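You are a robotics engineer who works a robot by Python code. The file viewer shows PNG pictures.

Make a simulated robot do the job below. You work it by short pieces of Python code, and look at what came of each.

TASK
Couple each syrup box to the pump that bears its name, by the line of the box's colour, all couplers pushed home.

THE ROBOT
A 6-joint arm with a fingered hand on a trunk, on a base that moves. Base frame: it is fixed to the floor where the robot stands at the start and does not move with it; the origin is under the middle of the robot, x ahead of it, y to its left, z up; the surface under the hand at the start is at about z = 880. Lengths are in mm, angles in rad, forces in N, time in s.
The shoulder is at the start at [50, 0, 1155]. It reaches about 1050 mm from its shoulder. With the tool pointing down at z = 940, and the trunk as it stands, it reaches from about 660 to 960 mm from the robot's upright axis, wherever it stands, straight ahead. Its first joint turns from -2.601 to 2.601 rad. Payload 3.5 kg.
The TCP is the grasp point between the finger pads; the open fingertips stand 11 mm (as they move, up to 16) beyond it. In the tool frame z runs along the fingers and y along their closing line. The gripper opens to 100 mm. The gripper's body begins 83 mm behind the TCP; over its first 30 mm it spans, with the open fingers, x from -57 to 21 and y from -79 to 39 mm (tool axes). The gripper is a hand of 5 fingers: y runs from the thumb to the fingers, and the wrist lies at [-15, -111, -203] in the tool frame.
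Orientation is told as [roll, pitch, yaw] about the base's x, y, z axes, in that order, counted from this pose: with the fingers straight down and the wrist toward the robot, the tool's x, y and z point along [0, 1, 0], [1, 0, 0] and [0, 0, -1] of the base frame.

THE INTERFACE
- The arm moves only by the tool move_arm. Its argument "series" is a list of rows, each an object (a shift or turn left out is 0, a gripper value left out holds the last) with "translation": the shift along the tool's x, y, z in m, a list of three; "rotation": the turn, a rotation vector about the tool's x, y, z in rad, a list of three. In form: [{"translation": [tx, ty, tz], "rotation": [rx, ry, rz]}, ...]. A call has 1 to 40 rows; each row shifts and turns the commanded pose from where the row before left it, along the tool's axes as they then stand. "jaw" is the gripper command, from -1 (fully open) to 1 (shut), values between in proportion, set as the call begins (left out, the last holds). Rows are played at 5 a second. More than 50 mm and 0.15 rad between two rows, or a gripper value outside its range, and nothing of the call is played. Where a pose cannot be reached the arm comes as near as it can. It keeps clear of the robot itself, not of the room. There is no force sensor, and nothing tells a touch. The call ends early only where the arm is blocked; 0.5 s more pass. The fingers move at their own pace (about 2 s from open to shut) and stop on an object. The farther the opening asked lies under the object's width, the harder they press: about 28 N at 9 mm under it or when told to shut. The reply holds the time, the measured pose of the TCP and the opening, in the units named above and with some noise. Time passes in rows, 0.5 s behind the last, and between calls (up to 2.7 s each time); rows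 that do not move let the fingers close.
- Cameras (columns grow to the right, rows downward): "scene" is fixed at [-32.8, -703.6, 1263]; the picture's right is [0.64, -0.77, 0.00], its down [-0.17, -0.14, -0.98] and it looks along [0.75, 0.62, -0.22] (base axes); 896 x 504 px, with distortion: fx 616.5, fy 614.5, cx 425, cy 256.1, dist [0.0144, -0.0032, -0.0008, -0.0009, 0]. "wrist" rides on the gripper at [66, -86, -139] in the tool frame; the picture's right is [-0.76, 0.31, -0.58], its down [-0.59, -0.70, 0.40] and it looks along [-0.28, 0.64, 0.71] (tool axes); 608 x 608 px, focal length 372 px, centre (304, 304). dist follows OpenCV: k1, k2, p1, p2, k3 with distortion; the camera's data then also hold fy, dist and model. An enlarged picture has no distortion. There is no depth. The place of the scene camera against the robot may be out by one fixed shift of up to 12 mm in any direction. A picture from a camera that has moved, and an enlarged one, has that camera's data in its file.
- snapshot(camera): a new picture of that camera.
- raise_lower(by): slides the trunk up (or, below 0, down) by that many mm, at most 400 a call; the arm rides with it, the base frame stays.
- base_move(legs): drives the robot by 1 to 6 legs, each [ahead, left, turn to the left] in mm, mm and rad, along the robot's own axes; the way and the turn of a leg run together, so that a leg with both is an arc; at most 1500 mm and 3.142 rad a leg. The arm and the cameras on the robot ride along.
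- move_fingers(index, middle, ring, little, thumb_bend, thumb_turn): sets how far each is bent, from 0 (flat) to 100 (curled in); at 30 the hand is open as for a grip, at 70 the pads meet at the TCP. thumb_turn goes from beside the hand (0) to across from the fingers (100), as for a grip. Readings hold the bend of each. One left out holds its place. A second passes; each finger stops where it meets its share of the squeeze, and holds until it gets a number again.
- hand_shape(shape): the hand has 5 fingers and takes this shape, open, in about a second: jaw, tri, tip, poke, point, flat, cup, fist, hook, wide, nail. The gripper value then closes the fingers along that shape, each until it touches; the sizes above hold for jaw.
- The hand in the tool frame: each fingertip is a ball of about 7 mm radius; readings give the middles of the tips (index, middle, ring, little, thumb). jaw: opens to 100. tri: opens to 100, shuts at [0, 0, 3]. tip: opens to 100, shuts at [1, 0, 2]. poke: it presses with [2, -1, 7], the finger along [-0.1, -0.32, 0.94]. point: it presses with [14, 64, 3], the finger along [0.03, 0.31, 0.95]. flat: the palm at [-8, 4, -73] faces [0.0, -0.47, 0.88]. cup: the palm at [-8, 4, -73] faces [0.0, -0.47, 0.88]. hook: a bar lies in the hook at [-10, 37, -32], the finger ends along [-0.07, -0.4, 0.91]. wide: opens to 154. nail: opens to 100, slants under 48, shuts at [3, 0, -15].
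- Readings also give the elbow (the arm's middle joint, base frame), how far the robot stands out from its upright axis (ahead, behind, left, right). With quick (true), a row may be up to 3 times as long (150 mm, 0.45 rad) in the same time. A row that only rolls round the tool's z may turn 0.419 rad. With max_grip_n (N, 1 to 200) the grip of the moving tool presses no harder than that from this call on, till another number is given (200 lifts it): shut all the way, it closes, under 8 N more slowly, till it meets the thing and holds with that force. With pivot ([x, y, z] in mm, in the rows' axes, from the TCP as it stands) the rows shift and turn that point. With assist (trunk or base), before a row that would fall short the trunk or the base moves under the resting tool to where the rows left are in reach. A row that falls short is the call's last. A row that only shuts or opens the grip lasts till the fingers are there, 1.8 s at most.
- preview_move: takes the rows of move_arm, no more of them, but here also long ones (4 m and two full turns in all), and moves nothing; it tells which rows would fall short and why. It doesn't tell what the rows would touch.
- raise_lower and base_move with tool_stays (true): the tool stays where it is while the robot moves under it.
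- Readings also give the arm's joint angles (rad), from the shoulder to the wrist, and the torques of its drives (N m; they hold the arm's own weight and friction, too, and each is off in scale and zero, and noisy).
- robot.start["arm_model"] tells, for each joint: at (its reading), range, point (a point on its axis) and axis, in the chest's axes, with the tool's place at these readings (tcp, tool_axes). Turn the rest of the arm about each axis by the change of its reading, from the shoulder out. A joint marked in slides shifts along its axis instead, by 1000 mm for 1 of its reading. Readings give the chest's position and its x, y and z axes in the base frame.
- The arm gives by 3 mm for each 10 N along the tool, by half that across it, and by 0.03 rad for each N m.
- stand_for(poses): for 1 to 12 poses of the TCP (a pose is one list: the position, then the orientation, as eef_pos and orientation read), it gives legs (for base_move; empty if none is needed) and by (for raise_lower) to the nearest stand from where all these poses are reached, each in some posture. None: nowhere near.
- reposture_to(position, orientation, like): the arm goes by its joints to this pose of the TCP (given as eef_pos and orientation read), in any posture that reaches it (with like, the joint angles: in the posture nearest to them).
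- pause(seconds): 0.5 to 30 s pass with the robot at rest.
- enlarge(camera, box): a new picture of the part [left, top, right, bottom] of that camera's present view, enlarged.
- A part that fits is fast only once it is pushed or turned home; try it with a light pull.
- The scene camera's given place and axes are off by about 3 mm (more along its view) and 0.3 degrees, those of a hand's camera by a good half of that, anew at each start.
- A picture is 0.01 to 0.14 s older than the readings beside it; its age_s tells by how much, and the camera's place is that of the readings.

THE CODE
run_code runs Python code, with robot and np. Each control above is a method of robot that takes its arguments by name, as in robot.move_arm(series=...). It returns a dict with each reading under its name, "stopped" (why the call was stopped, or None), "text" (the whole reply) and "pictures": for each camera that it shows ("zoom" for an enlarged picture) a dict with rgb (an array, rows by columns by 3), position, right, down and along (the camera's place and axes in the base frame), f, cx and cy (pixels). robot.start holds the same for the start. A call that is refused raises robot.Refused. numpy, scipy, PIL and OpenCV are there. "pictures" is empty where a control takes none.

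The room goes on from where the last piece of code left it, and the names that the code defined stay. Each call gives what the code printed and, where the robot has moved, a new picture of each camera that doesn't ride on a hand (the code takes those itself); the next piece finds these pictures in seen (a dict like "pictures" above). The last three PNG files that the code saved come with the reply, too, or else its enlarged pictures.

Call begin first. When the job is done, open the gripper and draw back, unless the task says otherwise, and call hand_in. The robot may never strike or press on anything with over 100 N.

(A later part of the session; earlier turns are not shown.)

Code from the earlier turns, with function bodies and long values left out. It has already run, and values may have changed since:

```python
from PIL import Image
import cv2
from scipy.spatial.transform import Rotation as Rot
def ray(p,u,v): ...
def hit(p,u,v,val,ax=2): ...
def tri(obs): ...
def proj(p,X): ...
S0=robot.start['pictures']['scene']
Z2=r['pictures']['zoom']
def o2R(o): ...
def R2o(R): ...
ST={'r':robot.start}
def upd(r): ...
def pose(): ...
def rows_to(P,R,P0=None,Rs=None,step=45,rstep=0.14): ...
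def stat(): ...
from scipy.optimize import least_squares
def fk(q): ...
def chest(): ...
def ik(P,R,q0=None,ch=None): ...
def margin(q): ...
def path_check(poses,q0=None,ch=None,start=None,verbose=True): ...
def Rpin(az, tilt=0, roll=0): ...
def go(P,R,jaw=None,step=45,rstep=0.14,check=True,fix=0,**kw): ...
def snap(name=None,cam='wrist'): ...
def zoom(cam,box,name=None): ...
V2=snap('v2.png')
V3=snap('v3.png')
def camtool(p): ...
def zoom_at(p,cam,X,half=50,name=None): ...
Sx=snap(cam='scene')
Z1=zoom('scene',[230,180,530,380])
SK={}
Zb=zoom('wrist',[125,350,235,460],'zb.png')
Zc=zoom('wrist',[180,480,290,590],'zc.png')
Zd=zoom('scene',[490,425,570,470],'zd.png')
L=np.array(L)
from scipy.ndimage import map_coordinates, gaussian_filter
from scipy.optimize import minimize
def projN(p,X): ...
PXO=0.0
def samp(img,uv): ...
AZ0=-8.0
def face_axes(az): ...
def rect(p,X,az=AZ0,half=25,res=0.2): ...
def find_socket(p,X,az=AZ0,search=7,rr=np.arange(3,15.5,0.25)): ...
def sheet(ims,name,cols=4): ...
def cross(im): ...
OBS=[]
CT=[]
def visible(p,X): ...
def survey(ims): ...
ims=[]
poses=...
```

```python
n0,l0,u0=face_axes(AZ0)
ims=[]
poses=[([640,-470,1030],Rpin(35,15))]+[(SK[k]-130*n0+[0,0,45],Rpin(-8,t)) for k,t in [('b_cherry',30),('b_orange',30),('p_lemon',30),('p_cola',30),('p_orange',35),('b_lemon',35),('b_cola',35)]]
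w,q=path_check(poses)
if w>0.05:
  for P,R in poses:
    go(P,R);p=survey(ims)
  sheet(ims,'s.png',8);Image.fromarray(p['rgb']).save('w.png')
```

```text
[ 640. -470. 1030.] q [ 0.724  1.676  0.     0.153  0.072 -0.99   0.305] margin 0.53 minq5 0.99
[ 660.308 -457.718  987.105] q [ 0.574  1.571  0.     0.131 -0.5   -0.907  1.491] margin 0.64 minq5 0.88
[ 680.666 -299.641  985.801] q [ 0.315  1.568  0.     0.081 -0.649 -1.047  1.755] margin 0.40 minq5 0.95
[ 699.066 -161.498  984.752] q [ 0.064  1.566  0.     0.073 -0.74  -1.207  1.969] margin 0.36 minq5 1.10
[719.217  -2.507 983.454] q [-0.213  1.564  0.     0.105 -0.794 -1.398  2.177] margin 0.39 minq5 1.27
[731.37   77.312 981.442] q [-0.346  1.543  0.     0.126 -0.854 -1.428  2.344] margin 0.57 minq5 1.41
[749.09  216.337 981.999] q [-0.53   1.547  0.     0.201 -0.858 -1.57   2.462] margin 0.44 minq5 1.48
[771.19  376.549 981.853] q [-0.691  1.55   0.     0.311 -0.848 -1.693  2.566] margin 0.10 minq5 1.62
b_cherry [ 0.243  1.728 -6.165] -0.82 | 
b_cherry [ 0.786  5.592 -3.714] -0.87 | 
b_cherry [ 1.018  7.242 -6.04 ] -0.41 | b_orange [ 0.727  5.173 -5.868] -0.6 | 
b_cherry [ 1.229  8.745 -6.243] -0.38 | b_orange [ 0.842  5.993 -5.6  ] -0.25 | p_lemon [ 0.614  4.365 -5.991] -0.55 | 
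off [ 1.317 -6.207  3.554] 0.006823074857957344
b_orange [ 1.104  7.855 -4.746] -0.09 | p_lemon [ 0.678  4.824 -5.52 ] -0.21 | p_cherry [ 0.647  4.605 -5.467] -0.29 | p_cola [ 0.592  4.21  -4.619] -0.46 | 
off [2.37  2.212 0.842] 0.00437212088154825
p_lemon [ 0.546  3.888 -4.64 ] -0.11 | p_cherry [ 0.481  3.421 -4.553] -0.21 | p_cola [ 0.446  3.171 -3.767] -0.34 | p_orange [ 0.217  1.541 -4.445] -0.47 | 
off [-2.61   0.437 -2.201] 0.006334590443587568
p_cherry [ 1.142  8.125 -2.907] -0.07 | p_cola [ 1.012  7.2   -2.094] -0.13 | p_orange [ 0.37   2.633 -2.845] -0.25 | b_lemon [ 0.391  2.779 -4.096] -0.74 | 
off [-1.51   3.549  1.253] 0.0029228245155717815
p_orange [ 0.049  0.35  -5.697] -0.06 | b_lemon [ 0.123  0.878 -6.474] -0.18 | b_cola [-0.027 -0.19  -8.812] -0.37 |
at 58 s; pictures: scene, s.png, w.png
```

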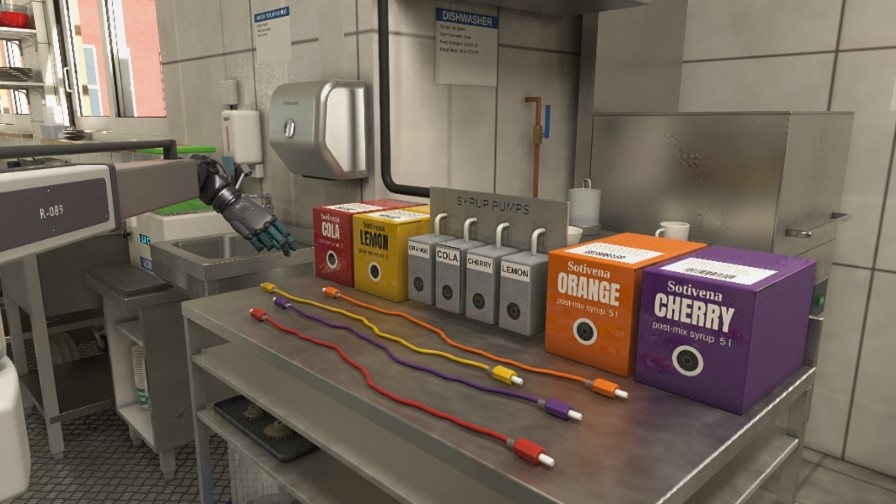

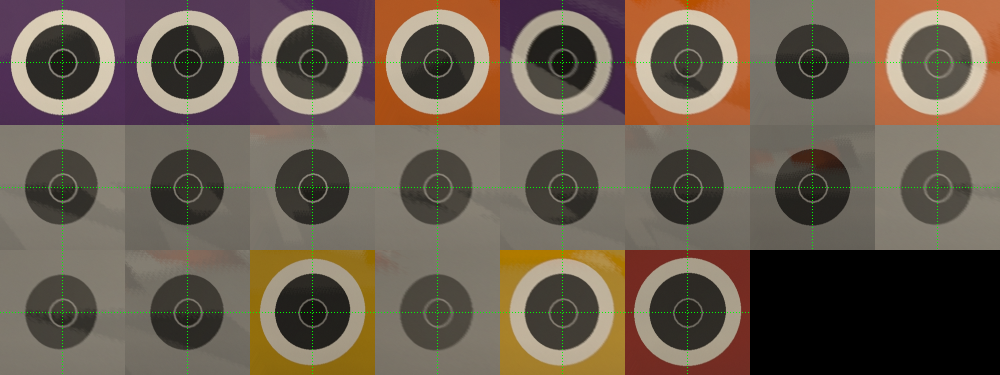

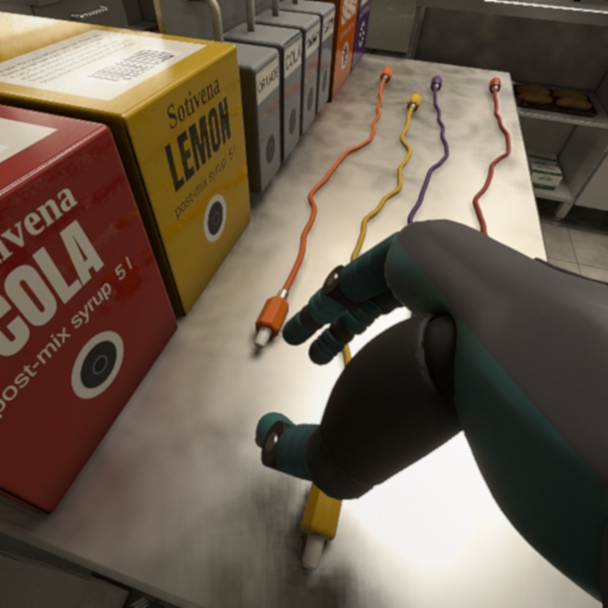

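```python
def corr(p,cam,par):
    # returns corrected camera: par = shift (camera axes for wrist, base for scene) + rotvec(camera axes)
    C=np.array([p['right'],p['down'],p['along']]).T
    U,_,Vt=np.linalg.svd(C);C=U@Vt
    q=dict(p);q['position']=p['position']+(C@par[:3] if cam=='wrist' else par[:3])
    C=C@Rot.from_rotvec(par[3:6]).as_matrix();q['right'],q['down'],q['along']=C.T
    return q
keys=list(SK)
def res(x,full=False):
    X=x[:24].reshape(8,3);pw=x[24:30];ps=x[30:36];out=[]
    for k,cam,z,uv in OBS:
        q=corr(z,cam,pw if cam=='wrist' else ps);Xk=X[keys.index(k)]
        e=(projN(q,Xk)-uv)/q['f']*np.linalg.norm(Xk-q['position']);out.append(e)
    if full: return np.array(out)
    return np.r_[np.ravel(out)/0.2,pw[:3]/2,pw[3:]/0.003,ps[:3]/7,ps[3:]/0.005]
x0=np.r_[np.ravel([SK[k] for k in keys]),np.zeros(12)]
s=least_squares(res,x0,x_scale='jac')
print(s.x[:24].reshape(8,3));print(s.x[24:30],s.x[30:36]*[1,1,1,1000,1000,1000],s.x[27:30]*1000)
E=res(s.x,True);print(np.sqrt((E**2).mean()))
for o,e in zip(OBS,E): print(o[0],o[1],e)
print(np.sqrt(np.diag(np.linalg.inv(s.jac.T@s.jac))))
print(np.array([c[0] for c in CT]).mean(0),np.array([c[0] for c in CT]).std(0))
```

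```text
[[ 791.656 -472.314  939.546]
 [ 810.783 -312.564  940.368]
 [ 827.744 -173.839  941.176]
 [ 838.203  -94.844  940.781]
 [ 848.063  -15.859  940.292]
 [ 858.311   63.158  939.653]
 [ 876.107  203.161  940.082]
 [ 895.433  361.886  939.736]]
[-1.741 -3.256 -5.262  0.001  0.008 -0.003] [-7.84   2.094  2.511 -0.125 -0.076  1.188] [ 1.373  8.446 -3.47 ]
0.5700991123518823
b_cherry scene [0.294 0.633]
b_orange scene [-0.658 -0.097]
p_lemon scene [-0.44  -0.805]
p_cherry scene [ 0.126 -0.535]
p_cola scene [ 0.4   -0.002]
p_orange scene [0.699 0.635]
b_lemon scene [ 0.068 -0.109]
b_cola scene [-0.489  0.23 ]
b_cola wrist [ 0.252 -0.324]
b_lemon wrist [-0.081  0.633]
b_cola wrist [0.087 0.164]
p_orange wrist [ 0.151 -0.635]
p_cherry wrist [ 0.407 -0.288]
p_cola wrist [ 0.273 -0.745]
p_lemon wrist [-0.04   1.144]
p_cherry wrist [-0.209  0.352]
b_orange wrist [0.042 0.421]
b_cherry wrist [-0.248 -0.343]
b_cherry wrist [-1.579  0.13 ]
b_cherry wrist [ 1.416 -0.219]
b_cherry wrist [-0.006 -0.838]
b_orange wrist [-0.311 -0.571]
b_cherry wrist [-0.561 -0.356]
b_orange wrist [-0.052 -0.411]
p_lemon wrist [-0.408 -0.164]
b_orange wrist [-0.005  0.557]
p_lemon wrist [ 0.406 -0.592]
p_cherry wrist [ 0.108 -0.6  ]
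p_cola wrist [ 0.303 -0.516]
p_lemon wrist [-0.655  0.754]
p_cherry wrist [-0.878  0.713]
p_cola wrist [-0.621  0.745]
p_orange wrist [-0.416  0.752]
p_cherry wrist [0.881 0.37 ]
p_cola wrist [1.089 0.419]
p_orange wrist [1.179 0.512]
b_lemon wrist [0.15  0.814]
p_orange wrist [-0.013 -1.031]
b_lemon wrist [-0.555 -0.903]
b_cola wrist [-0.105 -0.076]
[0.228 0.31  0.971 0.235 0.325 0.968 0.254 0.333 0.967 0.264 0.332 0.962 0.275 0.336 0.968 0.296 0.34  0.964 0.312 0.347 0.972 0.328 0.325 0.983
 0.39  0.429 0.931 0.001 0.001 0.001 2.201 0.812 3.572 0.003 0.001 0.003]
[  66.203  -85.447 -139.182] [0.948 1.019 0.936]
at 58 s; pictures: none, as the robot has not moved
```

```python
pid={};PID=[]
for k,cam,z,uv in OBS:
    PID.append(-1 if cam=='scene' else pid.setdefault(tuple(z['position']),len(pid)))
NP=len(pid)
CTp=np.array([c[0] for c in CT]).mean(0);CTR=Rot.from_matrix(np.array([c[1] for c in CT])).mean().as_matrix()
print(np.array([np.r_[c[0]-CTp,1000*Rot.from_matrix(c[1]@CTR.T).as_rotvec()] for c in CT]))
def from_eef(z):
    P,R=z['pose'];q=dict(z);q['position']=P+R@CTp;q['right'],q['down'],q['along']=(R@CTR).T;return q
def fit(mode,sp,sr):
    def res(x,full=False):
        X=x[:24].reshape(8,3);pw=x[24:30];ps=x[30:36];pp=x[36:].reshape(-1,6);out=[]
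        for (k,cam,z,uv),i in zip(OBS,PID):
            if cam=='wrist': q=corr(from_eef(z) if mode else z,cam,pw+pp[i]*[sp,sp,sp,sr,sr,sr])
            else: q=corr(z,cam,ps)
            Xk=X[keys.index(k)]
            out.append((projN(q,Xk)-uv)/q['f']*np.linalg.norm(Xk-q['position']))
        if full: return np.array(out)
        return np.r_[np.ravel(out)/0.15,pw[:3]/2,pw[3:]/0.003,ps[:3]/7,ps[3:]/0.005,pp.ravel()]
    s=least_squares(res,np.r_[x0,np.zeros(6*NP)],x_scale='jac')
    E=res(s.x,True);H=s.jac.T@s.jac
    print(mode,sp,sr,'cost',s.cost,'rms',np.sqrt((E**2).mean()),'ev',s.cost+0.5*np.linalg.slogdet(H)[1])
    print(s.x[24:36]*[1,1,1,1e3,1e3,1e3,1,1,1,1e3,1e3,1e3])
    return s
for m,sp,sr in [(0,.3,.001),(0,.7,.002),(1,.7,.002)]:
    s_=fit(m,sp,sr);print(s_.x[:24].reshape(8,3))
    if (m,sp)==(0,.7): sb=s_
```

```text
[[-0.439  1.108 -0.01   1.659 -0.348  2.209]
 [-0.083  0.475 -2.303 -2.282 -0.482  0.074]
 [-1.837 -0.489 -0.004 -0.389  0.187  0.853]
 [-0.051  1.082  0.986  0.425 -0.312  0.638]
 [ 0.566  2.014  0.479 -0.49   1.361 -2.338]
 [ 0.409 -0.453 -0.066 -0.648  1.15  -1.304]
 [-0.711  1.116 -0.084  0.211 -0.241  2.971]
 [-0.618  0.451  0.684  1.073  0.884 -1.735]
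 [ 1.54  -1.221  0.341  0.057 -2.106 -0.459]
 [-0.884 -1.588  0.516 -0.655 -0.607 -1.249]
 [-1.228 -1.099  1.781 -0.266  0.811  0.408]
 [ 0.303  0.22  -1.353  0.154 -0.889 -0.133]
 [ 1.021  0.187 -0.775 -0.934 -1.861  0.37 ]
 [ 1.6   -0.701  0.183  0.314  1.531 -1.603]
 [ 0.413 -1.103 -0.375  1.773  0.923  1.297]]
0 0.3 0.001 cost 46.29572445151913 rms 0.06764809579779625 ev 198.6056586857031
[-0.494 -1.657 -1.453  0.624  0.319  0.16  -3.453 -0.994 -2.633  0.484 -2.809  2.118]
[[ 792.791 -473.321  935.834]
 [ 812.399 -314.321  936.06 ]
 [ 829.528 -175.408  936.218]
 [ 839.556  -96.159  936.13 ]
 [ 849.383  -16.836  936.11 ]
 [ 859.433   62.585  936.113]
 [ 876.827  201.587  936.221]
 [ 896.484  360.38   936.311]]
0 0.7 0.002 cost 12.978827751048065 rms 0.029440276351811775 ev 187.83676104497954
[-0.572 -1.207 -0.474  0.585 -0.427  0.613 -2.965 -1.071 -3.481  0.232 -2.752  2.236]
[[ 793.012 -473.507  934.876]
 [ 812.698 -314.65   934.985]
 [ 829.823 -175.721  935.086]
 [ 839.814  -96.453  935.057]
 [ 849.641  -17.117  935.07 ]
 [ 859.692   62.304  935.098]
 [ 877.084  201.228  935.126]
 [ 896.886  360.016  935.17 ]]
1 0.7 0.002 cost 6.711185405707444 rms 0.02016629971269587 ev 181.59141196209256
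[-0.435 -0.226 -0.274  1.233  0.268 -0.305 -3.585 -2.841 -3.762 -0.121 -3.952  1.882]
[[ 792.186 -474.25   934.266]
 [ 811.933 -315.333  934.31 ]
 [ 829.225 -176.144  934.144]
 [ 839.199  -96.617  934.1  ]
 [ 848.953  -17.111  934.098]
 [ 858.937   62.361  934.079]
 [ 876.083  201.385  934.068]
 [ 895.455  359.914  934.191]]
at 58 s; pictures: none, as the robot has not moved
```

```python
def fused(z,w=0.7):
    a=from_eef(z);q=dict(z)
    q['position']=w*a['position']+(1-w)*z['position']
    C=w*np.array([a['right'],a['down'],a['along']]).T+(1-w)*np.array([z['right'],z['down'],z['along']]).T
    U,_,Vt=np.linalg.svd(C);q['right'],q['down'],q['along']=(U@Vt).T
    return q
_fe=from_eef
def fit2(sp=.45,sr=.0015):
    ZZ=[fused(z) if cam=='wrist' else z for k,cam,z,uv in OBS]
    def res(x,full=False):
        X=x[:24].reshape(8,3);pw=x[24:30];ps=x[30:36];pp=x[36:].reshape(-1,6);out=[]
        for (k,cam,_,uv),i,z in zip(OBS,PID,ZZ):
            q=corr(z,cam,pw+pp[i]*[sp,sp,sp,sr,sr,sr]) if cam=='wrist' else corr(z,cam,ps)
            Xk=X[keys.index(k)]
            out.append((projN(q,Xk)-uv)/q['f']*np.linalg.norm(Xk-q['position']))
        return np.r_[np.ravel(out)/0.1,pw[:3]/2,pw[3:]/0.003,ps[:3]/7,ps[3:]/0.005,pp.ravel()]
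    return least_squares(res,np.r_[x0,np.zeros(6*NP)],x_scale='jac')
sb=fit2();print(sb.cost,sb.x[24:36]);PW=sb.x[24:30];PS=sb.x[30:36]
SK={k:sb.x[3*i:3*i+3].copy() for i,k in enumerate(keys)}
A=np.array(list(SK.values()));AZ0=-np.degrees(np.arctan(np.polyfit(A[:,1],A[:,0],1)[0]));n0,l0,u0=face_axes(AZ0)
O0=A.mean(0);O0[2]=0
def T(X): X=np.array(X)-O0;return np.array([X@n0,X@l0,X[2]])
def B(d,l,z): return O0+d*n0+l*l0+z*u0
print(AZ0,O0);print([ (k,T(v)) for k,v in SK.items()])
def cw(z): return corr(fused(z),'wrist',PW)
def cs(z): return corr(z,'scene',PS)
def hitface(p,u,v,d=0):
    o,r=ray(p,u,v);return T(o+r*(d-(o-O0)@n0)/(r@n0))
print('box corner bottom',hitface(cs(Z2),580,217),hitface(cs(Z2),351,143),hitface(cs(Z1),492,309),hitface(cs(Z1),285,242))
print('box top',hitface(cs(Z1),489,108),hitface(cs(Z1),278,70),'pump top',hitface(cs(Z1),519,148),'pump bottom',hitface(cs(Z1),519,303))
print('tube',T(tri([(cs(Z1),858,128),(cw(V2),328,143)])[0]),T(tri([(cs(Z1),835,190),(cw(V2),297,188)])[0]))
print('panel',T(tri([(cs(Z1),574,17),(cw(V3),303,15)])[0]))
for uv in [(181,303),(816,367),(690,504),(530,504),(300,374)]: print('table',T(hit(cs(S0),*uv,879)))
for uv in [(168,471),(55,456),(205,503),(790,504)]: print('floor',T(hit(cs(S0),*uv,0)),hit(cs(S0),*uv,0))
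print('robot',T([0,0,0]))
for n,uv in dict(redR=(531,452),purR=(559,409),yelR=(505,375),orR=(605,389),redL=(259,315),purL=(282,302),yelL=(268,288),orL=(330,293)).items(): print(n,T(hit(cs(S0),*uv,889.5)))
```

```text
9.331683519989618 [-0.457 -0.558 -0.435  0.001  0.    -0.    -2.915 -2.597 -3.848  0.    -0.004  0.002]
-7.071450559243369 [844.224 -56.857   0.   ]
[('b_cherry', array([  -0.054, -420.325,  934.532])), ('b_orange', array([  -0.03 , -260.229,  934.595])), ('p_lemon', array([  -0.038, -120.05 ,  934.509])), ('p_cherry', array([  0.082, -39.97 , 934.474])), ('p_cola', array([ -0.005,  40.091, 934.484])), ('p_orange', array([  0.13 , 120.186, 934.49 ])), ('b_lemon', array([  0.074, 260.257, 934.508])), ('b_cola', array([ -0.159, 420.039, 934.645]))]
box corner bottom [   0.    -335.401  882.879] [  -0.    -188.798  882.105] [ -0.    184.53  882.404] [  0.    492.041 881.283]
box top [   0.     184.947 1050.012] [  -0.     491.193 1048.581] pump top [   0.     149.072 1022.526] pump bottom [ -0.    150.778 894.976]
tube [  75.916 -119.161 1064.602] [  50.999 -121.778 1026.606]
panel [  75.711  165.37  1119.482]
table [-324.056  500.665  879.   ]
table [ 254.626 -509.633  879.   ]
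table [-226.841 -531.553  879.   ]
table [-343.7   -422.539  879.   ]
table [-339.658   13.449  879.   ]
floor [-102.997 1363.774    0.   ] [ 909.901 1309.223    0.   ]
floor [-373.744 1761.578    0.   ] [ 690.185 1737.332    0.   ]
floor [ -86.8   1086.625    0.   ] [ 891.855 1032.188    0.   ]
floor [1324.414 -244.381    0.   ] [2128.479 -462.424    0.   ]
robot [-844.802  -47.505    0.   ]
redR [-278.81  -373.507  889.5  ]
purR [-168.538 -333.716  889.5  ]
yelR [-136.245 -216.783  889.5  ]
orR [ -72.212 -342.094  889.5  ]
redL [-260.37   286.095  889.5  ]
purL [-184.829  330.995  889.5  ]
yelL [-152.712  445.954  889.5  ]
orL [-76.091 318.53  889.5  ]
at 58 s; pictures: none, as the robot has not moved
```

```python
TILT=20
def Rt(rel,tilt=TILT,roll=0): return Rpin(AZ0+rel,tilt,roll)
go(B(-160,300,1020),Rt(45));stat()
r=upd(robot.base_move(legs=[[50,130,0]],tool_stays=True));print(r['text'])
go(B(-90,315,975),Rt(90),jaw=0.25);stat()
upd(robot.pause(seconds=0.5))
p=snap('w.png');zA=zoom_at(cw(p),'wrist',B(-76,322,890),half=60,name='za.png')
zS=zoom_at(cs(Sx),'scene',B(-76,322,890),half=25,name='zs.png')
```

```text
off [ 2.973 -1.142 -1.2  ] 0.010624842040715888
pos [719.4, 261.7, 1021.2] ori [0.358, -0.005, -0.906] grip 34.5 q [-0.506, 1.653, 0.0, 0.133, -0.621, -1.258, 1.609] t 59.4
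clock: 62.8
eef_pos: [721.5, 260.2, 1021.1]
orientation: [0.352, -0.003, -0.911]
grip_width: 34.5
shape: tri
bend: [56.0, 56.0, 94.0, 96.0, 57.0, 100.0]
fingertips: [[8.9, 25.8, 4.0], [-9.1, 24.3, 4.0], [-24.3, -16.9, -40.9], [-32.7, -15.9, -48.2], [0.0, -24.2, 3.0]]
joint angles: [-0.332, 1.67, 0.0, 0.037, -0.546, -1.18, 1.443]
joint torques: [-0.81, 13.75, 0.73, 2.4, -0.67, 0.44, -0.06]
elbow: [492.6, 264.3, 1196.4]
trunk travel left (down, up): [-650.0, 60.0]
robot x, y, heading: [50.0, 127.8, -0.003]
stands out: [703.0, 345.0, 314.0, 317.0]
chest position: [50.2, 131.8, 1155.1]
chest axes: [[1.0, -0.0015, 0.0005], [0.0015, 1.0, -0.001], [-0.0005, 0.001, 1.0]]
pos [792.4, 267.0, 973.5] ori [0.346, -0.002, -0.125] grip 37.1 q [-0.122, 1.578, 0.0, 0.096, 0.154, -0.867, 0.305] t 65.0
at 66 s; pictures: scene, w.png, za.png, zs.png
```

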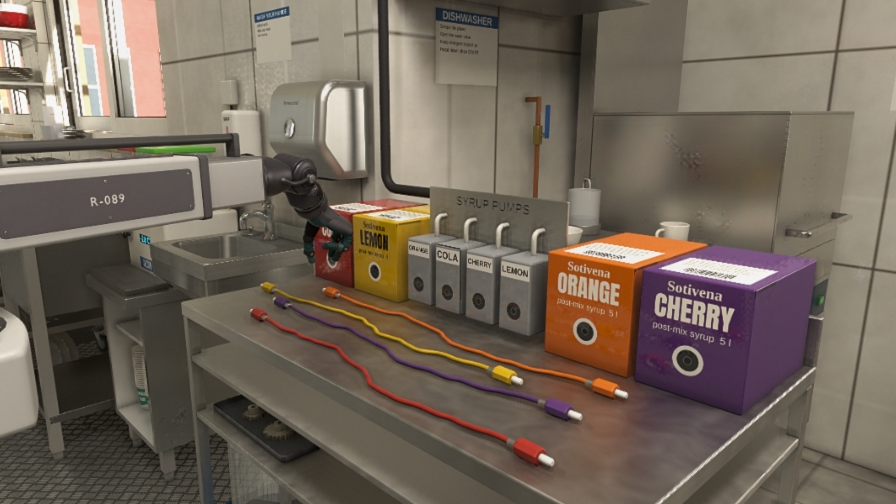

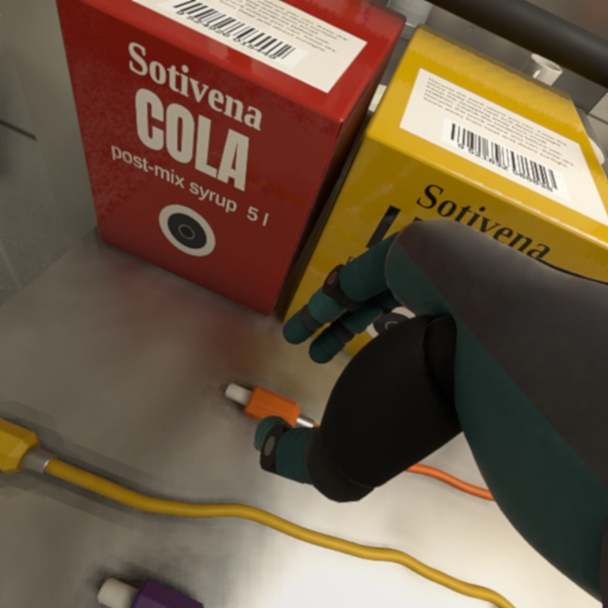

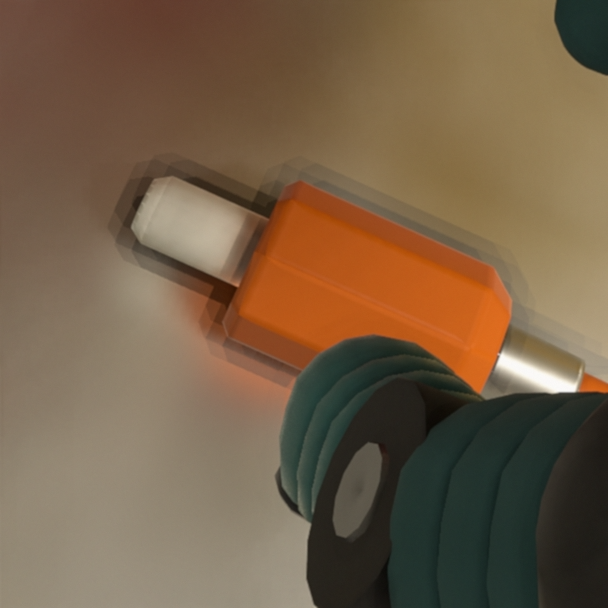

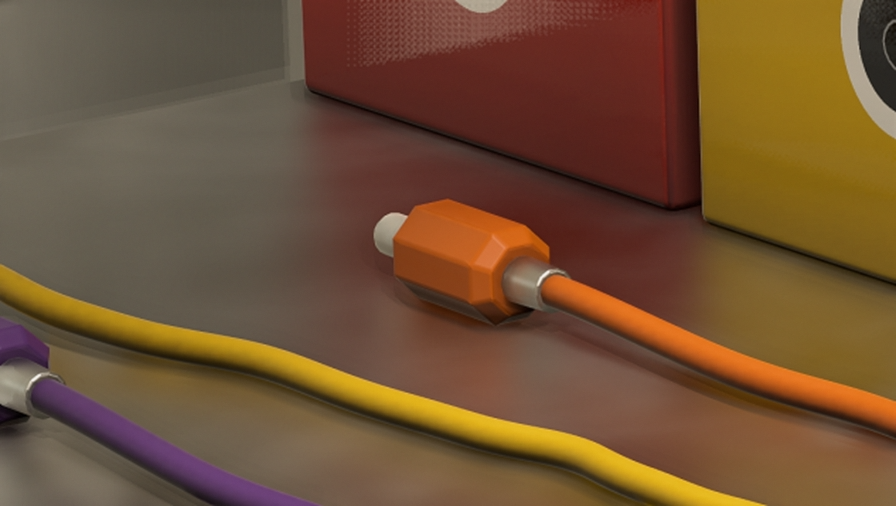

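```python
from scipy.spatial import ConvexHull
DIM=dict(Rc=12.,L=34.,c=2.,cr=2.,rp=4.9,Lp=18.,cp=2.,cpr=1.5,rf=5.4,Lf=12.)
def cparts(D):
    def ring(x,r,n): t=np.arange(n)*2*np.pi/n;return np.c_[np.full(n,x),r*np.cos(t),r*np.sin(t)]
    body=np.r_[ring(0,D['Rc']-D['cr'],6),ring(-D['c'],D['Rc'],6),ring(-D['L']+D['c'],D['Rc'],6),ring(-D['L'],D['Rc']-D['cr'],6)]
    pin=np.r_[ring(0,D['rp'],24),ring(D['Lp']-D['cp'],D['rp'],24),ring(D['Lp'],D['rp']-D['cpr'],24)]
    fer=np.r_[ring(-D['L'],D['rf'],24),ring(-D['L']-D['Lf'],D['rf'],24)]
    return [body,pin,fer]
def cR(c): return Rot.from_euler('ZYX',[np.radians(c[3]+AZ0),-np.radians(c[4]),np.radians(c[5])]).as_matrix()
# c = [x,y,z of body front centre (base), yaw rel. to socket axis, pitch up, roll] 
def cworld(c,pts): return np.array(c[:3])+pts@cR(c).T
def overlay(p,c,name=None,D=None,extra=()):
    D=D or DIM;im=p['rgb'].copy();im=np.ascontiguousarray(im)
    for i,pt in enumerate(cparts(D)):
        uv=projN(p,cworld(c,pt));h=ConvexHull(uv).vertices
        cv2.polylines(im,[np.int32(uv[h]*16)],True,(0,255,0),1,cv2.LINE_AA,4)
        if i==0:
            for j in range(6):
                nrm=cR(c)@np.r_[0,pt[6+j,1:]]
                if nrm@(p['position']-c[:3])>0: cv2.line(im,tuple(np.int32(uv[6+j]*16)),tuple(np.int32(uv[12+j]*16)),(0,255,255),1,cv2.LINE_AA,4)
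    for X in extra:
        uv=projN(p,X);cv2.drawMarker(im,tuple(np.int32(np.round(uv))),(255,0,255),cv2.MARKER_CROSS,10,1)
    if name: Image.fromarray(im).save(name)
    return im
def isfinger(col):
    r,g,b=col[...,0],col[...,1],col[...,2]
    return ((g>r*1.12+2)&(b>r*1.05))|(col.max(-1)<32)
def edge_meas(p,c,D,rad,parts=(0,1,2),fing=True):
    P=cparts(D);W=[cworld(c,pt) for pt in P];UV=[projN(p,w) for w in W];HU=[ConvexHull(uv) for uv in UV]
    pxmm=p['f']/((np.array(c[:3])-p['position'])@p['along'])
    if '_sm' not in p: p['_sm']=[gaussian_filter(p['rgb'][...,k].astype(float),1.0) for k in range(3)]
    H,Wd=p['rgb'].shape[:2];out=[];s=np.arange(-rad*pxmm,rad*pxmm+.01,0.5)
    for i in parts:
        h=HU[i].vertices
        for a,b in zip(h,np.roll(h,-1)):
            d=UV[i][b]-UV[i][a];Ln=np.linalg.norm(d)
            if Ln<1e-3: continue
            nr=np.array([d[1],-d[0]])/Ln;n=int(Ln/pxmm/0.8+np.random.rand())
            for t in (np.arange(n)+.5)/max(n,1):
                q=UV[i][a]+t*d
                if not(5<q[0]<Wd-5 and 5<q[1]<H-5): continue
                if any(j!=i and (HU[j].equations[:,:2]@q+HU[j].equations[:,2]).max()<0.4*pxmm and not(i==1 and j==0 and cR(c)[:,0]@(p['position']-c[:3])>0 and (P[1][a,0]+P[1][b,0])>1) for j in range(3)): continue
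                if i==2 and P[2][a,0]==P[2][b,0]: continue
                pts=q+s[:,None]*nr;col=np.stack([samp(m,pts) for m in p['_sm']],-1)
                if fing and isfinger(col).any(): continue
                if i==0:
                    f=col/(col.sum(-1,keepdims=True)+20)*300;g=np.linalg.norm(np.gradient(f,axis=0),axis=1)+0.2*np.linalg.norm(np.gradient(col,axis=0),axis=1)
                else: g=np.linalg.norm(np.gradient(col,axis=0),axis=1)
                k=np.argmax(g)
                if k in(0,len(s)-1) or g[k]<1.5: continue
                out.append((i,a,b,t,nr,pts[k],pxmm))
    return out
def fit_c(pics,c0,free=(0,1,2,3,4,5),rads=(2.5,1.5,0.8,0.5),D=None,dfree=(),prior=None,parts=(0,1,2),quiet=False):
    c=np.array(c0,float);D=dict(D or DIM);free=list(free);cI=c.copy()
    for rad in rads:
        M=[]
        for p in pics:
            m=edge_meas(p,c,D,rad,parts)
            if m: M.append((p,np.array([[0,24,96][e[0]]+e[1] for e in m]),np.array([[0,24,96][e[0]]+e[2] for e in m]),np.array([e[3] for e in m])[:,None],np.array([e[4] for e in m]),np.array([e[5] for e in m]),m[0][6]))
        def f(x):
            cc=c.copy();cc[free]=x[:len(free)];DD=dict(D);DD.update(zip(dfree,x[len(free):]))
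            W=cworld(cc,np.concatenate(cparts(DD)));o=[]
            for p,a,b,t,nr,q,pm in M:
                uv=projN(p,W);o.append(((uv[a]*(1-t)+uv[b]*t-q)*nr).sum(1)/pm)
            if prior is not None: o.append(0.3*(cc-cI)/np.array(prior))
            return np.concatenate(o)
        s=least_squares(f,np.r_[c[free],[D[k] for k in dfree]],loss='cauchy',f_scale=rad/4)
        c[free]=s.x[:len(free)];D.update(zip(dfree,s.x[len(free):]))
    if not quiet: print('fit n',[len(m[1]) for m in M],'med res %.2f'%np.median(abs(s.fun)),'dlz',T(c[:3]),'ypr',c[3:])
    return (c,D) if dfree else c
ZC=890.
def init_c(p,tip,rear,z=None):
    z=z or ZC;a=hit(p,*tip,z);b=hit(p,*rear,z);d=(a-b)/np.linalg.norm(a-b)
    return np.r_[a-DIM['Lp']*d,np.degrees(np.arctan2(d[1],d[0]))-AZ0,0,0]
ims=[]
for pp,tip,rear in [(cw(Zb),(135,115),(395,405)),(cw(Zc),(163,138),(420,445)),(cs(Zd),(698,436),(210,187)),(cw(zA),(145,203),(580,385))]:
    c=init_c(pp,tip,rear)
    c=fit_c([pp],c,free=(0,1,3),rads=(2.5,1.5))
    c,D=fit_c([pp],c,free=(0,1,3,4,5),rads=(1.5,1,0.6),dfree=('Rc','L','c','rp','Lp','rf'));print({k:round(v,2) for k,v in D.items()})
    ims.append(cv2.resize(overlay(pp,c,D=D),(608,608)))
sheet(ims,'s.png',2)
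```

```text
fit n [160] med res 0.25 dlz [-153.007  456.819  890.   ] ypr [90.659  0.     0.   ]
fit n [46] med res 0.04 dlz [-152.627  418.688  890.   ] ypr [ 86.977  -9.756 -21.446]
{'Rc': np.float64(11.25), 'L': np.float64(-95.58), 'c': np.float64(-52.73), 'cr': 2.0, 'rp': np.float64(7.48), 'Lp': np.float64(56.22), 'cp': 2.0, 'cpr': 1.5, 'rf': np.float64(6.07), 'Lf': 12.0}
fit n [115] med res 0.46 dlz [-188.847  339.33   890.   ] ypr [88.265  0.     0.   ]
fit n [100] med res 0.02 dlz [-188.468  342.07   890.   ] ypr [ 89.262   0.834 -17.987]
{'Rc': np.float64(10.79), 'L': np.float64(27.51), 'c': np.float64(2.58), 'cr': 2.0, 'rp': np.float64(4.7), 'Lp': np.float64(15.53), 'cp': 2.0, 'cpr': 1.5, 'rf': np.float64(4.98), 'Lf': 12.0}
fit n [138] med res 0.48 dlz [-282.127 -388.749  890.   ] ypr [-89.009   0.      0.   ]
fit n [133] med res 0.15 dlz [-281.851 -387.544  890.   ] ypr [-94.397   4.687   0.393]
{'Rc': np.float64(12.19), 'L': np.float64(33.31), 'c': np.float64(1.78), 'cr': 2.0, 'rp': np.float64(4.58), 'Lp': np.float64(18.23), 'cp': 2.0, 'cpr': 1.5, 'rf': np.float64(4.73), 'Lf': 12.0}
fit n [123] med res 0.15 dlz [-72.338 329.387 890.   ] ypr [89.817  0.     0.   ]
fit n [101] med res 0.02 dlz [-72.327 331.343 890.   ] ypr [ 90.331  -0.048 -17.623]
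{'Rc': np.float64(10.85), 'L': np.float64(18.32), 'c': np.float64(1.76), 'cr': 2.0, 'rp': np.float64(4.78), 'Lp': np.float64(15.93), 'cp': 2.0, 'cpr': 1.5, 'rf': np.float64(4.66), 'Lf': 12.0}
at 66 s; pictures: s.png
```

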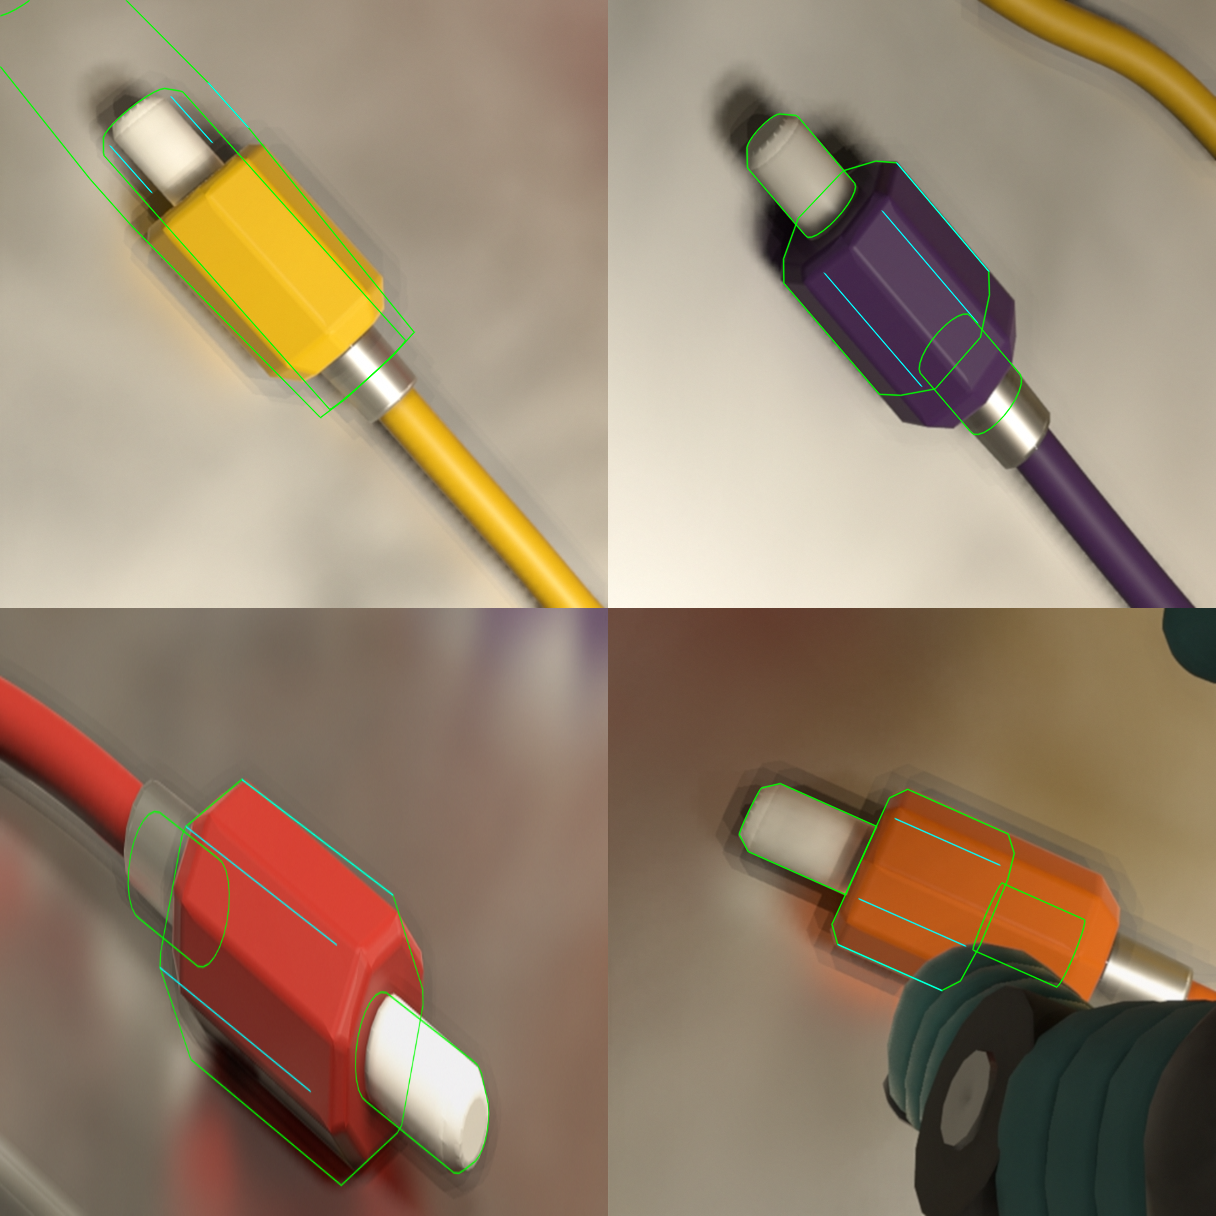

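```python
NS=8
def cparts(D):
    def ring(x,r,n): t=(np.arange(n)+.5)*2*np.pi/n;return np.c_[np.full(n,x),r*np.cos(t),r*np.sin(t)]
    body=np.r_[ring(0,D['Rc']-D['cr'],NS),ring(-D['c'],D['Rc'],NS),ring(-D['L']+D['c2'],D['Rc'],NS),ring(-D['L'],D['Rc']-D['cr2'],NS)]
    pin=np.r_[ring(0,D['rp'],24),ring(D['Lp']-D['cp'],D['rp'],24),ring(D['Lp'],D['rp']-D['cpr'],24)]
    fer=np.r_[ring(-D['L'],D['rf'],24),ring(-D['L']-D['Lf'],D['rf'],24)]
    return [body,pin,fer]
def overlay(p,c,name=None,D=None,extra=()):
    D=D or DIM;im=np.ascontiguousarray(p['rgb'].copy())
    for i,pt in enumerate(cparts(D)):
        uv=projN(p,cworld(c,pt));h=ConvexHull(uv).vertices
        cv2.polylines(im,[np.int32(uv[h]*16)],True,(0,255,0),1,cv2.LINE_AA,4)
        if i==0:
            for j in range(NS):
                nrm=cR(c)@np.r_[0,pt[NS+j,1:]]
                if nrm@(p['position']-c[:3])>0: cv2.line(im,tuple(np.int32(uv[NS+j]*16)),tuple(np.int32(uv[2*NS+j]*16)),(0,255,255),1,cv2.LINE_AA,4)
    for X in extra:
        uv=projN(p,X);cv2.drawMarker(im,tuple(np.int32(np.round(uv))),(255,0,255),cv2.MARKER_CROSS,10,1)
    if name: Image.fromarray(im).save(name)
    return im
OFFS=[0,32,104]
def fit_c(pics,c0,free=(0,1,2,3,4,5),rads=(2.5,1.5,0.8,0.5),D=None,dfree=(),prior=(5,5,5,8,8,8),parts=(0,1,2),quiet=False):
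    c=np.array(c0,float);D=dict(D or DIM);free=list(free);cI=c.copy();DI=np.array([D[k] for k in dfree])
    for rad in rads:
        M=[]
        for p in pics:
            m=edge_meas(p,c,D,rad,parts)
            if m: M.append((p,np.array([OFFS[e[0]]+e[1] for e in m]),np.array([OFFS[e[0]]+e[2] for e in m]),np.array([e[3] for e in m])[:,None],np.array([e[4] for e in m]),np.array([e[5] for e in m]),m[0][6]))
        def f(x):
            cc=c.copy();cc[free]=x[:len(free)];DD=dict(D);DD.update(zip(dfree,x[len(free):]))
            W=cworld(cc,np.concatenate(cparts(DD)));o=[]
            for p,a,b,t,nr,q,pm in M:
                uv=projN(p,W);e=((uv[a]*(1-t)+uv[b]*t-q)*nr).sum(1)/pm;fs=rad/4
                o.append(np.sign(e)*fs*np.sqrt(np.log1p((e/fs)**2)))
            o.append(0.3*(cc-cI)/np.array(prior));o.append(0.3*(x[len(free):]-DI)/2)
            return np.concatenate(o)
        s=least_squares(f,np.r_[c[free],[D[k] for k in dfree]])
        c[free]=s.x[:len(free)];D.update(zip(dfree,map(float,s.x[len(free):])))
    if not quiet: print('fit n',[len(m[1]) for m in M],'med res %.2f'%np.median(abs(s.fun)),'dlz',T(c[:3]),'ypr',c[3:])
    return (c,D) if dfree else c
DIM=dict(Rc=10.85,L=34.,c=1.8,cr=1.8,c2=3,cr2=3,rp=4.7,Lp=16.,cp=1.6,cpr=1.5,rf=4.9,Lf=11.)
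ims=[]
for pp,tip,rear in [([cw(Zb)],(135,112),(395,405)),([cw(Zc)],(163,138),(420,445)),([cs(Zd)],(698,436),(210,187)),([cw(zA),cs(zS)],(140,203),(580,385))]:
    c=init_c(pp[0],tip,rear)
    c=fit_c(pp,c,free=(0,1,3) if len(pp)==1 else (0,1,2,3),rads=(2.5,1.5))
    c,D=fit_c(pp,c,free=(0,1,3,5) if len(pp)==1 else range(6),rads=(2.5,1.5,1,0.6),dfree=('Rc','L','c','c2','cr2','rp','Lp','rf'));print({k:round(v,2) for k,v in D.items()})
    for q in pp: ims.append(cv2.resize(overlay(q,c,D=D),(500,500)))
sheet(ims,'s.png',3)
```

```text
fit n [183] med res 0.07 dlz [-153.004  458.741  890.   ] ypr [91.012  0.     0.   ]
fit n [179] med res 0.03 dlz [-153.022  458.824  890.   ] ypr [91.005  0.    -4.961]
{'Rc': 10.88, 'L': 34.09, 'c': 1.63, 'cr': 1.8, 'c2': 3.91, 'cr2': 2.92, 'rp': 4.74, 'Lp': 15.84, 'cp': 1.6, 'cpr': 1.5, 'rf': 4.99, 'Lf': 11.0}
fit n [153] med res 0.04 dlz [-188.489  341.661  890.   ] ypr [89.038  0.     0.   ]
fit n [144] med res 0.01 dlz [-188.484  341.143  890.   ] ypr [88.973  0.     0.426]
{'Rc': 10.85, 'L': 33.54, 'c': 1.2, 'cr': 1.8, 'c2': 3.91, 'cr2': 2.86, 'rp': 4.69, 'Lp': 14.15, 'cp': 1.6, 'cpr': 1.5, 'rf': 4.89, 'Lf': 11.0}
fit n [144] med res 0.13 dlz [-281.213 -388.868  890.   ] ypr [-92.198   0.      0.   ]
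fit n [145] med res 0.03 dlz [-281.245 -388.662  890.   ] ypr [-91.796   0.     -0.237]
{'Rc': 11.04, 'L': 33.39, 'c': 1.51, 'cr': 1.8, 'c2': 3.63, 'cr2': 2.4, 'rp': 4.66, 'Lp': 16.02, 'cp': 1.6, 'cpr': 1.5, 'rf': 4.97, 'Lf': 11.0}
fit n [139, 106] med res 0.12 dlz [-72.312 331.404 889.742] ypr [90.166  0.     0.   ]
fit n [138, 94] med res 0.04 dlz [-72.259 331.882 889.752] ypr [90.302  0.314  0.89 ]
{'Rc': 10.86, 'L': 34.52, 'c': 0.59, 'cr': 1.8, 'c2': 4.72, 'cr2': 2.32, 'rp': 4.76, 'Lp': 15.4, 'cp': 1.6, 'cpr': 1.5, 'rf': 4.89, 'Lf': 11.0}
at 66 s; pictures: s.png
```

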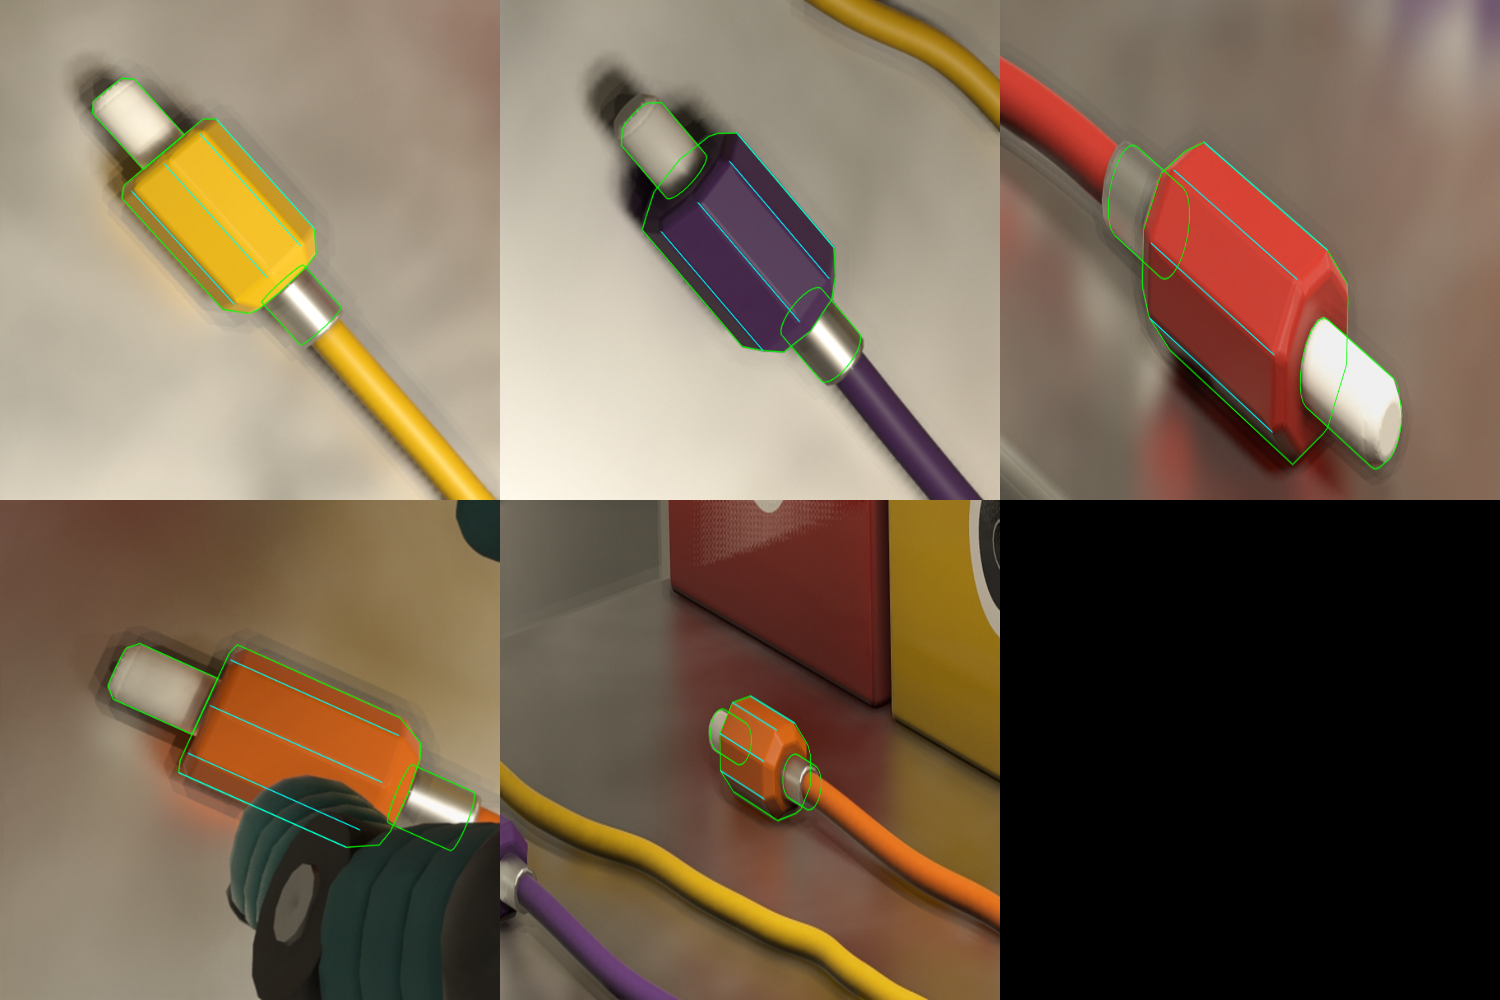

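```python
DIM=dict(Rc=10.85,L=34.,c=1.5,cr=1.6,c2=4,cr2=2.8,rp=4.72,Lp=16.,cp=1.6,cpr=1.5,rf=4.97,Lf=11.)
ZC=889.7
cOL=fit_c([cw(zA),cs(zS)],c)
def shift(v,n=1,**kw):
    # v in (d,l,z) mm
    P,R=pose();w=v[0]*n0+v[1]*l0+v[2]*u0
    return upd(robot.move_arm(series=[{'translation':[float(a) for a in R.T@w/n/1000]}]*n,**kw))
def probe():
    p=snap();z=zoom_at(cw(p),'wrist',SK['b_cola'],half=51)
    Y,uv,f=find_socket(cw(z),SK['b_cola'],search=3)
    print('eef',T(pose()[0]),'ori',ST['r']['orientation'],'sock err',T(Y)-T(SK['b_cola']),'px',(uv-[z['cx'],z['cy']])/z['f']*1000)
probe()
upd(robot.move_arm(series=[{}]));probe()
upd(robot.move_arm(series=[{}]));probe()
for v in [(0,1,0),(0,1,0),(0,-1,0),(0,-1,0),(0,0,1),(0,0,1),(0,0,-1),(0,0,-1),(1,0,0),(-1,0,0)]:
    shift(v);print(v,end=' ');probe()
```

```text
fit n [137, 54] med res 0.04 dlz [-72.418 331.259 890.089] ypr [90.286  0.527 -5.255]
eef [-91.299 315.014 973.5  ] ori [0.346, -0.002, -0.125] sock err [-0.018 -1.082  0.89 ] px [-315.396 -194.057]
eef [-91.299 315.014 973.5  ] ori [0.346, -0.002, -0.125] sock err [-0.018 -1.095  0.891] px [-315.346 -194.048]
eef [-91.299 315.014 973.5  ] ori [0.346, -0.002, -0.125] sock err [-0.018 -1.09   0.898] px [-315.364 -194.077]
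(0, 1, 0) eef [-92.364 316.293 974.   ] ori [0.346, -0.002, -0.125] sock err [ 0.006  0.385 -0.417] px [-314.364 -190.882]
(0, 1, 0) eef [-90.937 316.973 975.   ] ori [0.346, -0.002, -0.125] sock err [-0.015 -0.938  0.098] px [-308.526 -185.417]
(0, -1, 0) eef [-91.57  316.391 975.4  ] ori [0.346, -0.002, -0.125] sock err [0.002 0.148 0.286] px [-314.745 -188.575]
(0, -1, 0) eef [-90.542 314.604 974.8  ] ori [0.346, -0.002, -0.125] sock err [-0.005 -0.331  0.257] px [-319.984 -190.576]
(0, 0, 1) eef [-90.53  314.505 975.6  ] ori [0.346, -0.002, -0.125] sock err [-0.011 -0.669  0.419] px [-320.176 -187.937]
(0, 0, 1) eef [-90.072 314.058 976.5  ] ori [0.346, -0.002, -0.125] sock err [-0.019 -1.179  1.088] px [-320.232 -184.896]
(0, 0, -1) eef [-90.307 314.331 975.8  ] ori [0.346, -0.002, -0.125] sock err [-0.017 -1.049  0.361] px [-320.095 -187.274]
(0, 0, -1) eef [-92.019 314.32  973.9  ] ori [0.346, -0.002, -0.125] sock err [-0.009 -0.529 -0.457] px [-317.438 -193.974]
(1, 0, 0) eef [-90.357 313.922 974.1  ] ori [0.346, -0.002, -0.125] sock err [-0.02  -1.214  0.272] px [-319.444 -190.815]
(-1, 0, 0) eef [-90.444 313.81  974.1  ] ori [0.346, -0.002, -0.125] sock err [-0.02  -1.206  0.157] px [-319.753 -190.747]
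at 71 s; pictures: scene, 182_zoom.png, 185_zoom.png, 188_zoom.png
```

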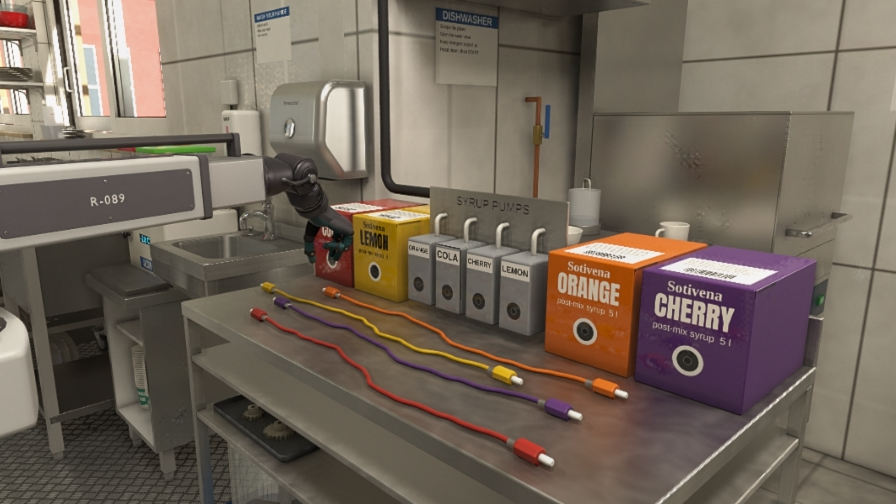

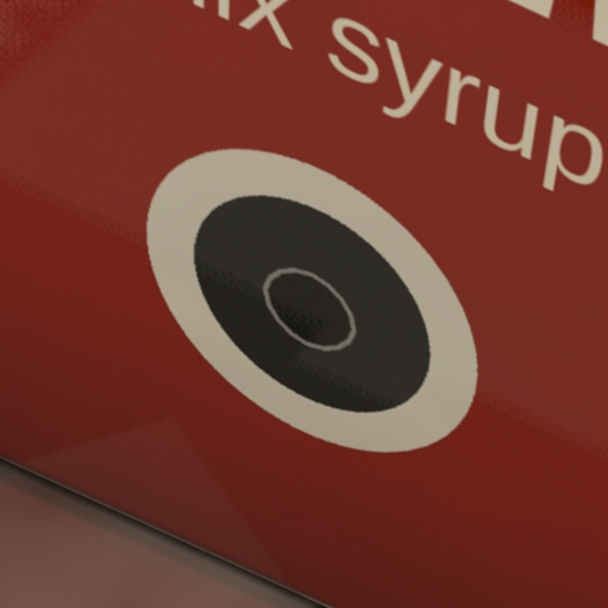

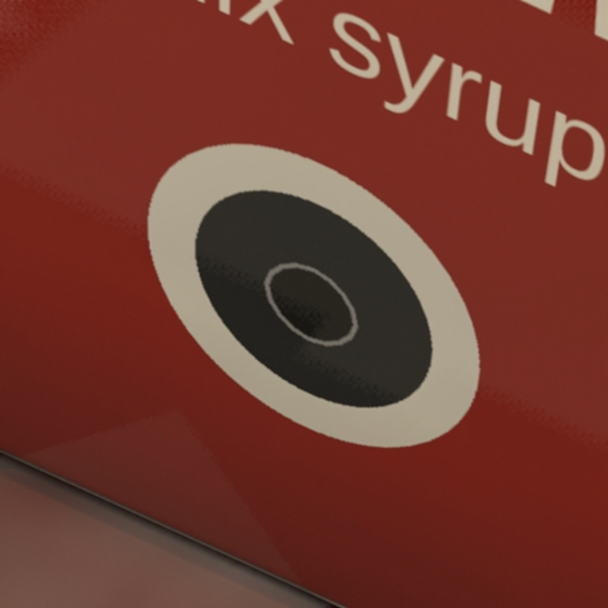

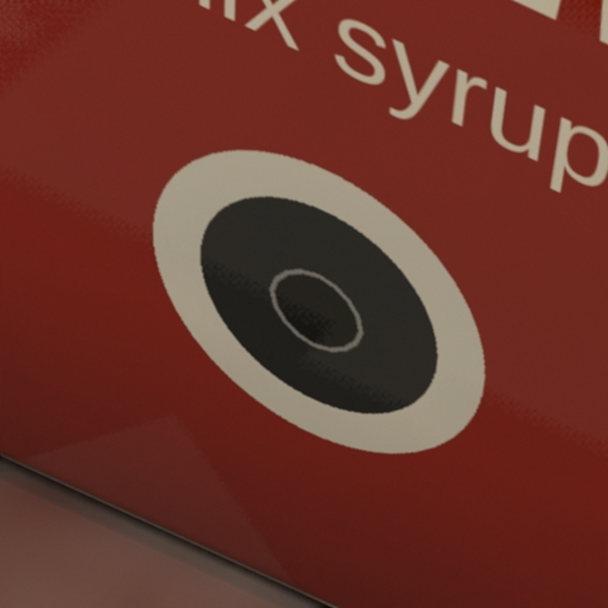

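```python
BACK=20.
def grasp_pose(c,rev=False,tilt=TILT,back=BACK,up=4.4):
    a=np.radians(c[3]+AZ0);d=np.array([np.cos(a),np.sin(a),0])
    P=np.array(c[:3])-back*d;P[2]=ZC+up
    return P,Rt(c[3]+(180 if rev else 0),tilt)
def settle(P,R,tol=1.2,n=3,atol=0.012):
    for i in range(n):
        p,Rr=pose()
        if np.linalg.norm(P-p)<tol and np.linalg.norm(Rot.from_matrix(Rr.T@R).as_rotvec())<atol: break
        upd(robot.move_arm(series=rows_to(P,R)))
    print('at',T(pose()[0]),'err',T(pose()[0])-T(P),'ang %.3f'%np.linalg.norm(Rot.from_matrix(pose()[1].T@R).as_rotvec()))
def look(X,hw=70,hs=35,names=('zw.png','zs.png')):
    p=cw(snap());a=cw(zoom_at(p,'wrist',X,half=hw,name=names[0]));b=cs(zoom_at(cs(Sx),'scene',X,half=hs,name=names[1]));return a,b
P,R=grasp_pose(cOL)
go(P+[0,0,25],R,step=25);settle(P+[0,0,25],R)
go(P+[0,0,2],R,step=10);settle(P,R);stat();print(ST['r']['fingertips'])
a,b=look(P,hw=100)
```

```text
at [-73.032 311.536 920.1  ] err [-0.713  0.277  1.   ] ang 0.007
at [-72.623 310.68  895.1  ] err [-0.305 -0.579  1.   ] ang 0.011
pos [810.4, 260.4, 895.1] ori [0.343, -0.006, -0.126] grip 37.0 q [-0.11, 1.445, 0.0, 0.117, 0.182, -0.737, 0.257] t 76.7
[[9.3, 26.1, 4.9], [-9.1, 25.8, 4.2], [-24.3, -16.9, -40.9], [-32.7, -15.9, -48.2], [-0.6, -27.6, 2.4]]
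at 77 s; pictures: scene, zw.png, zs.png
```

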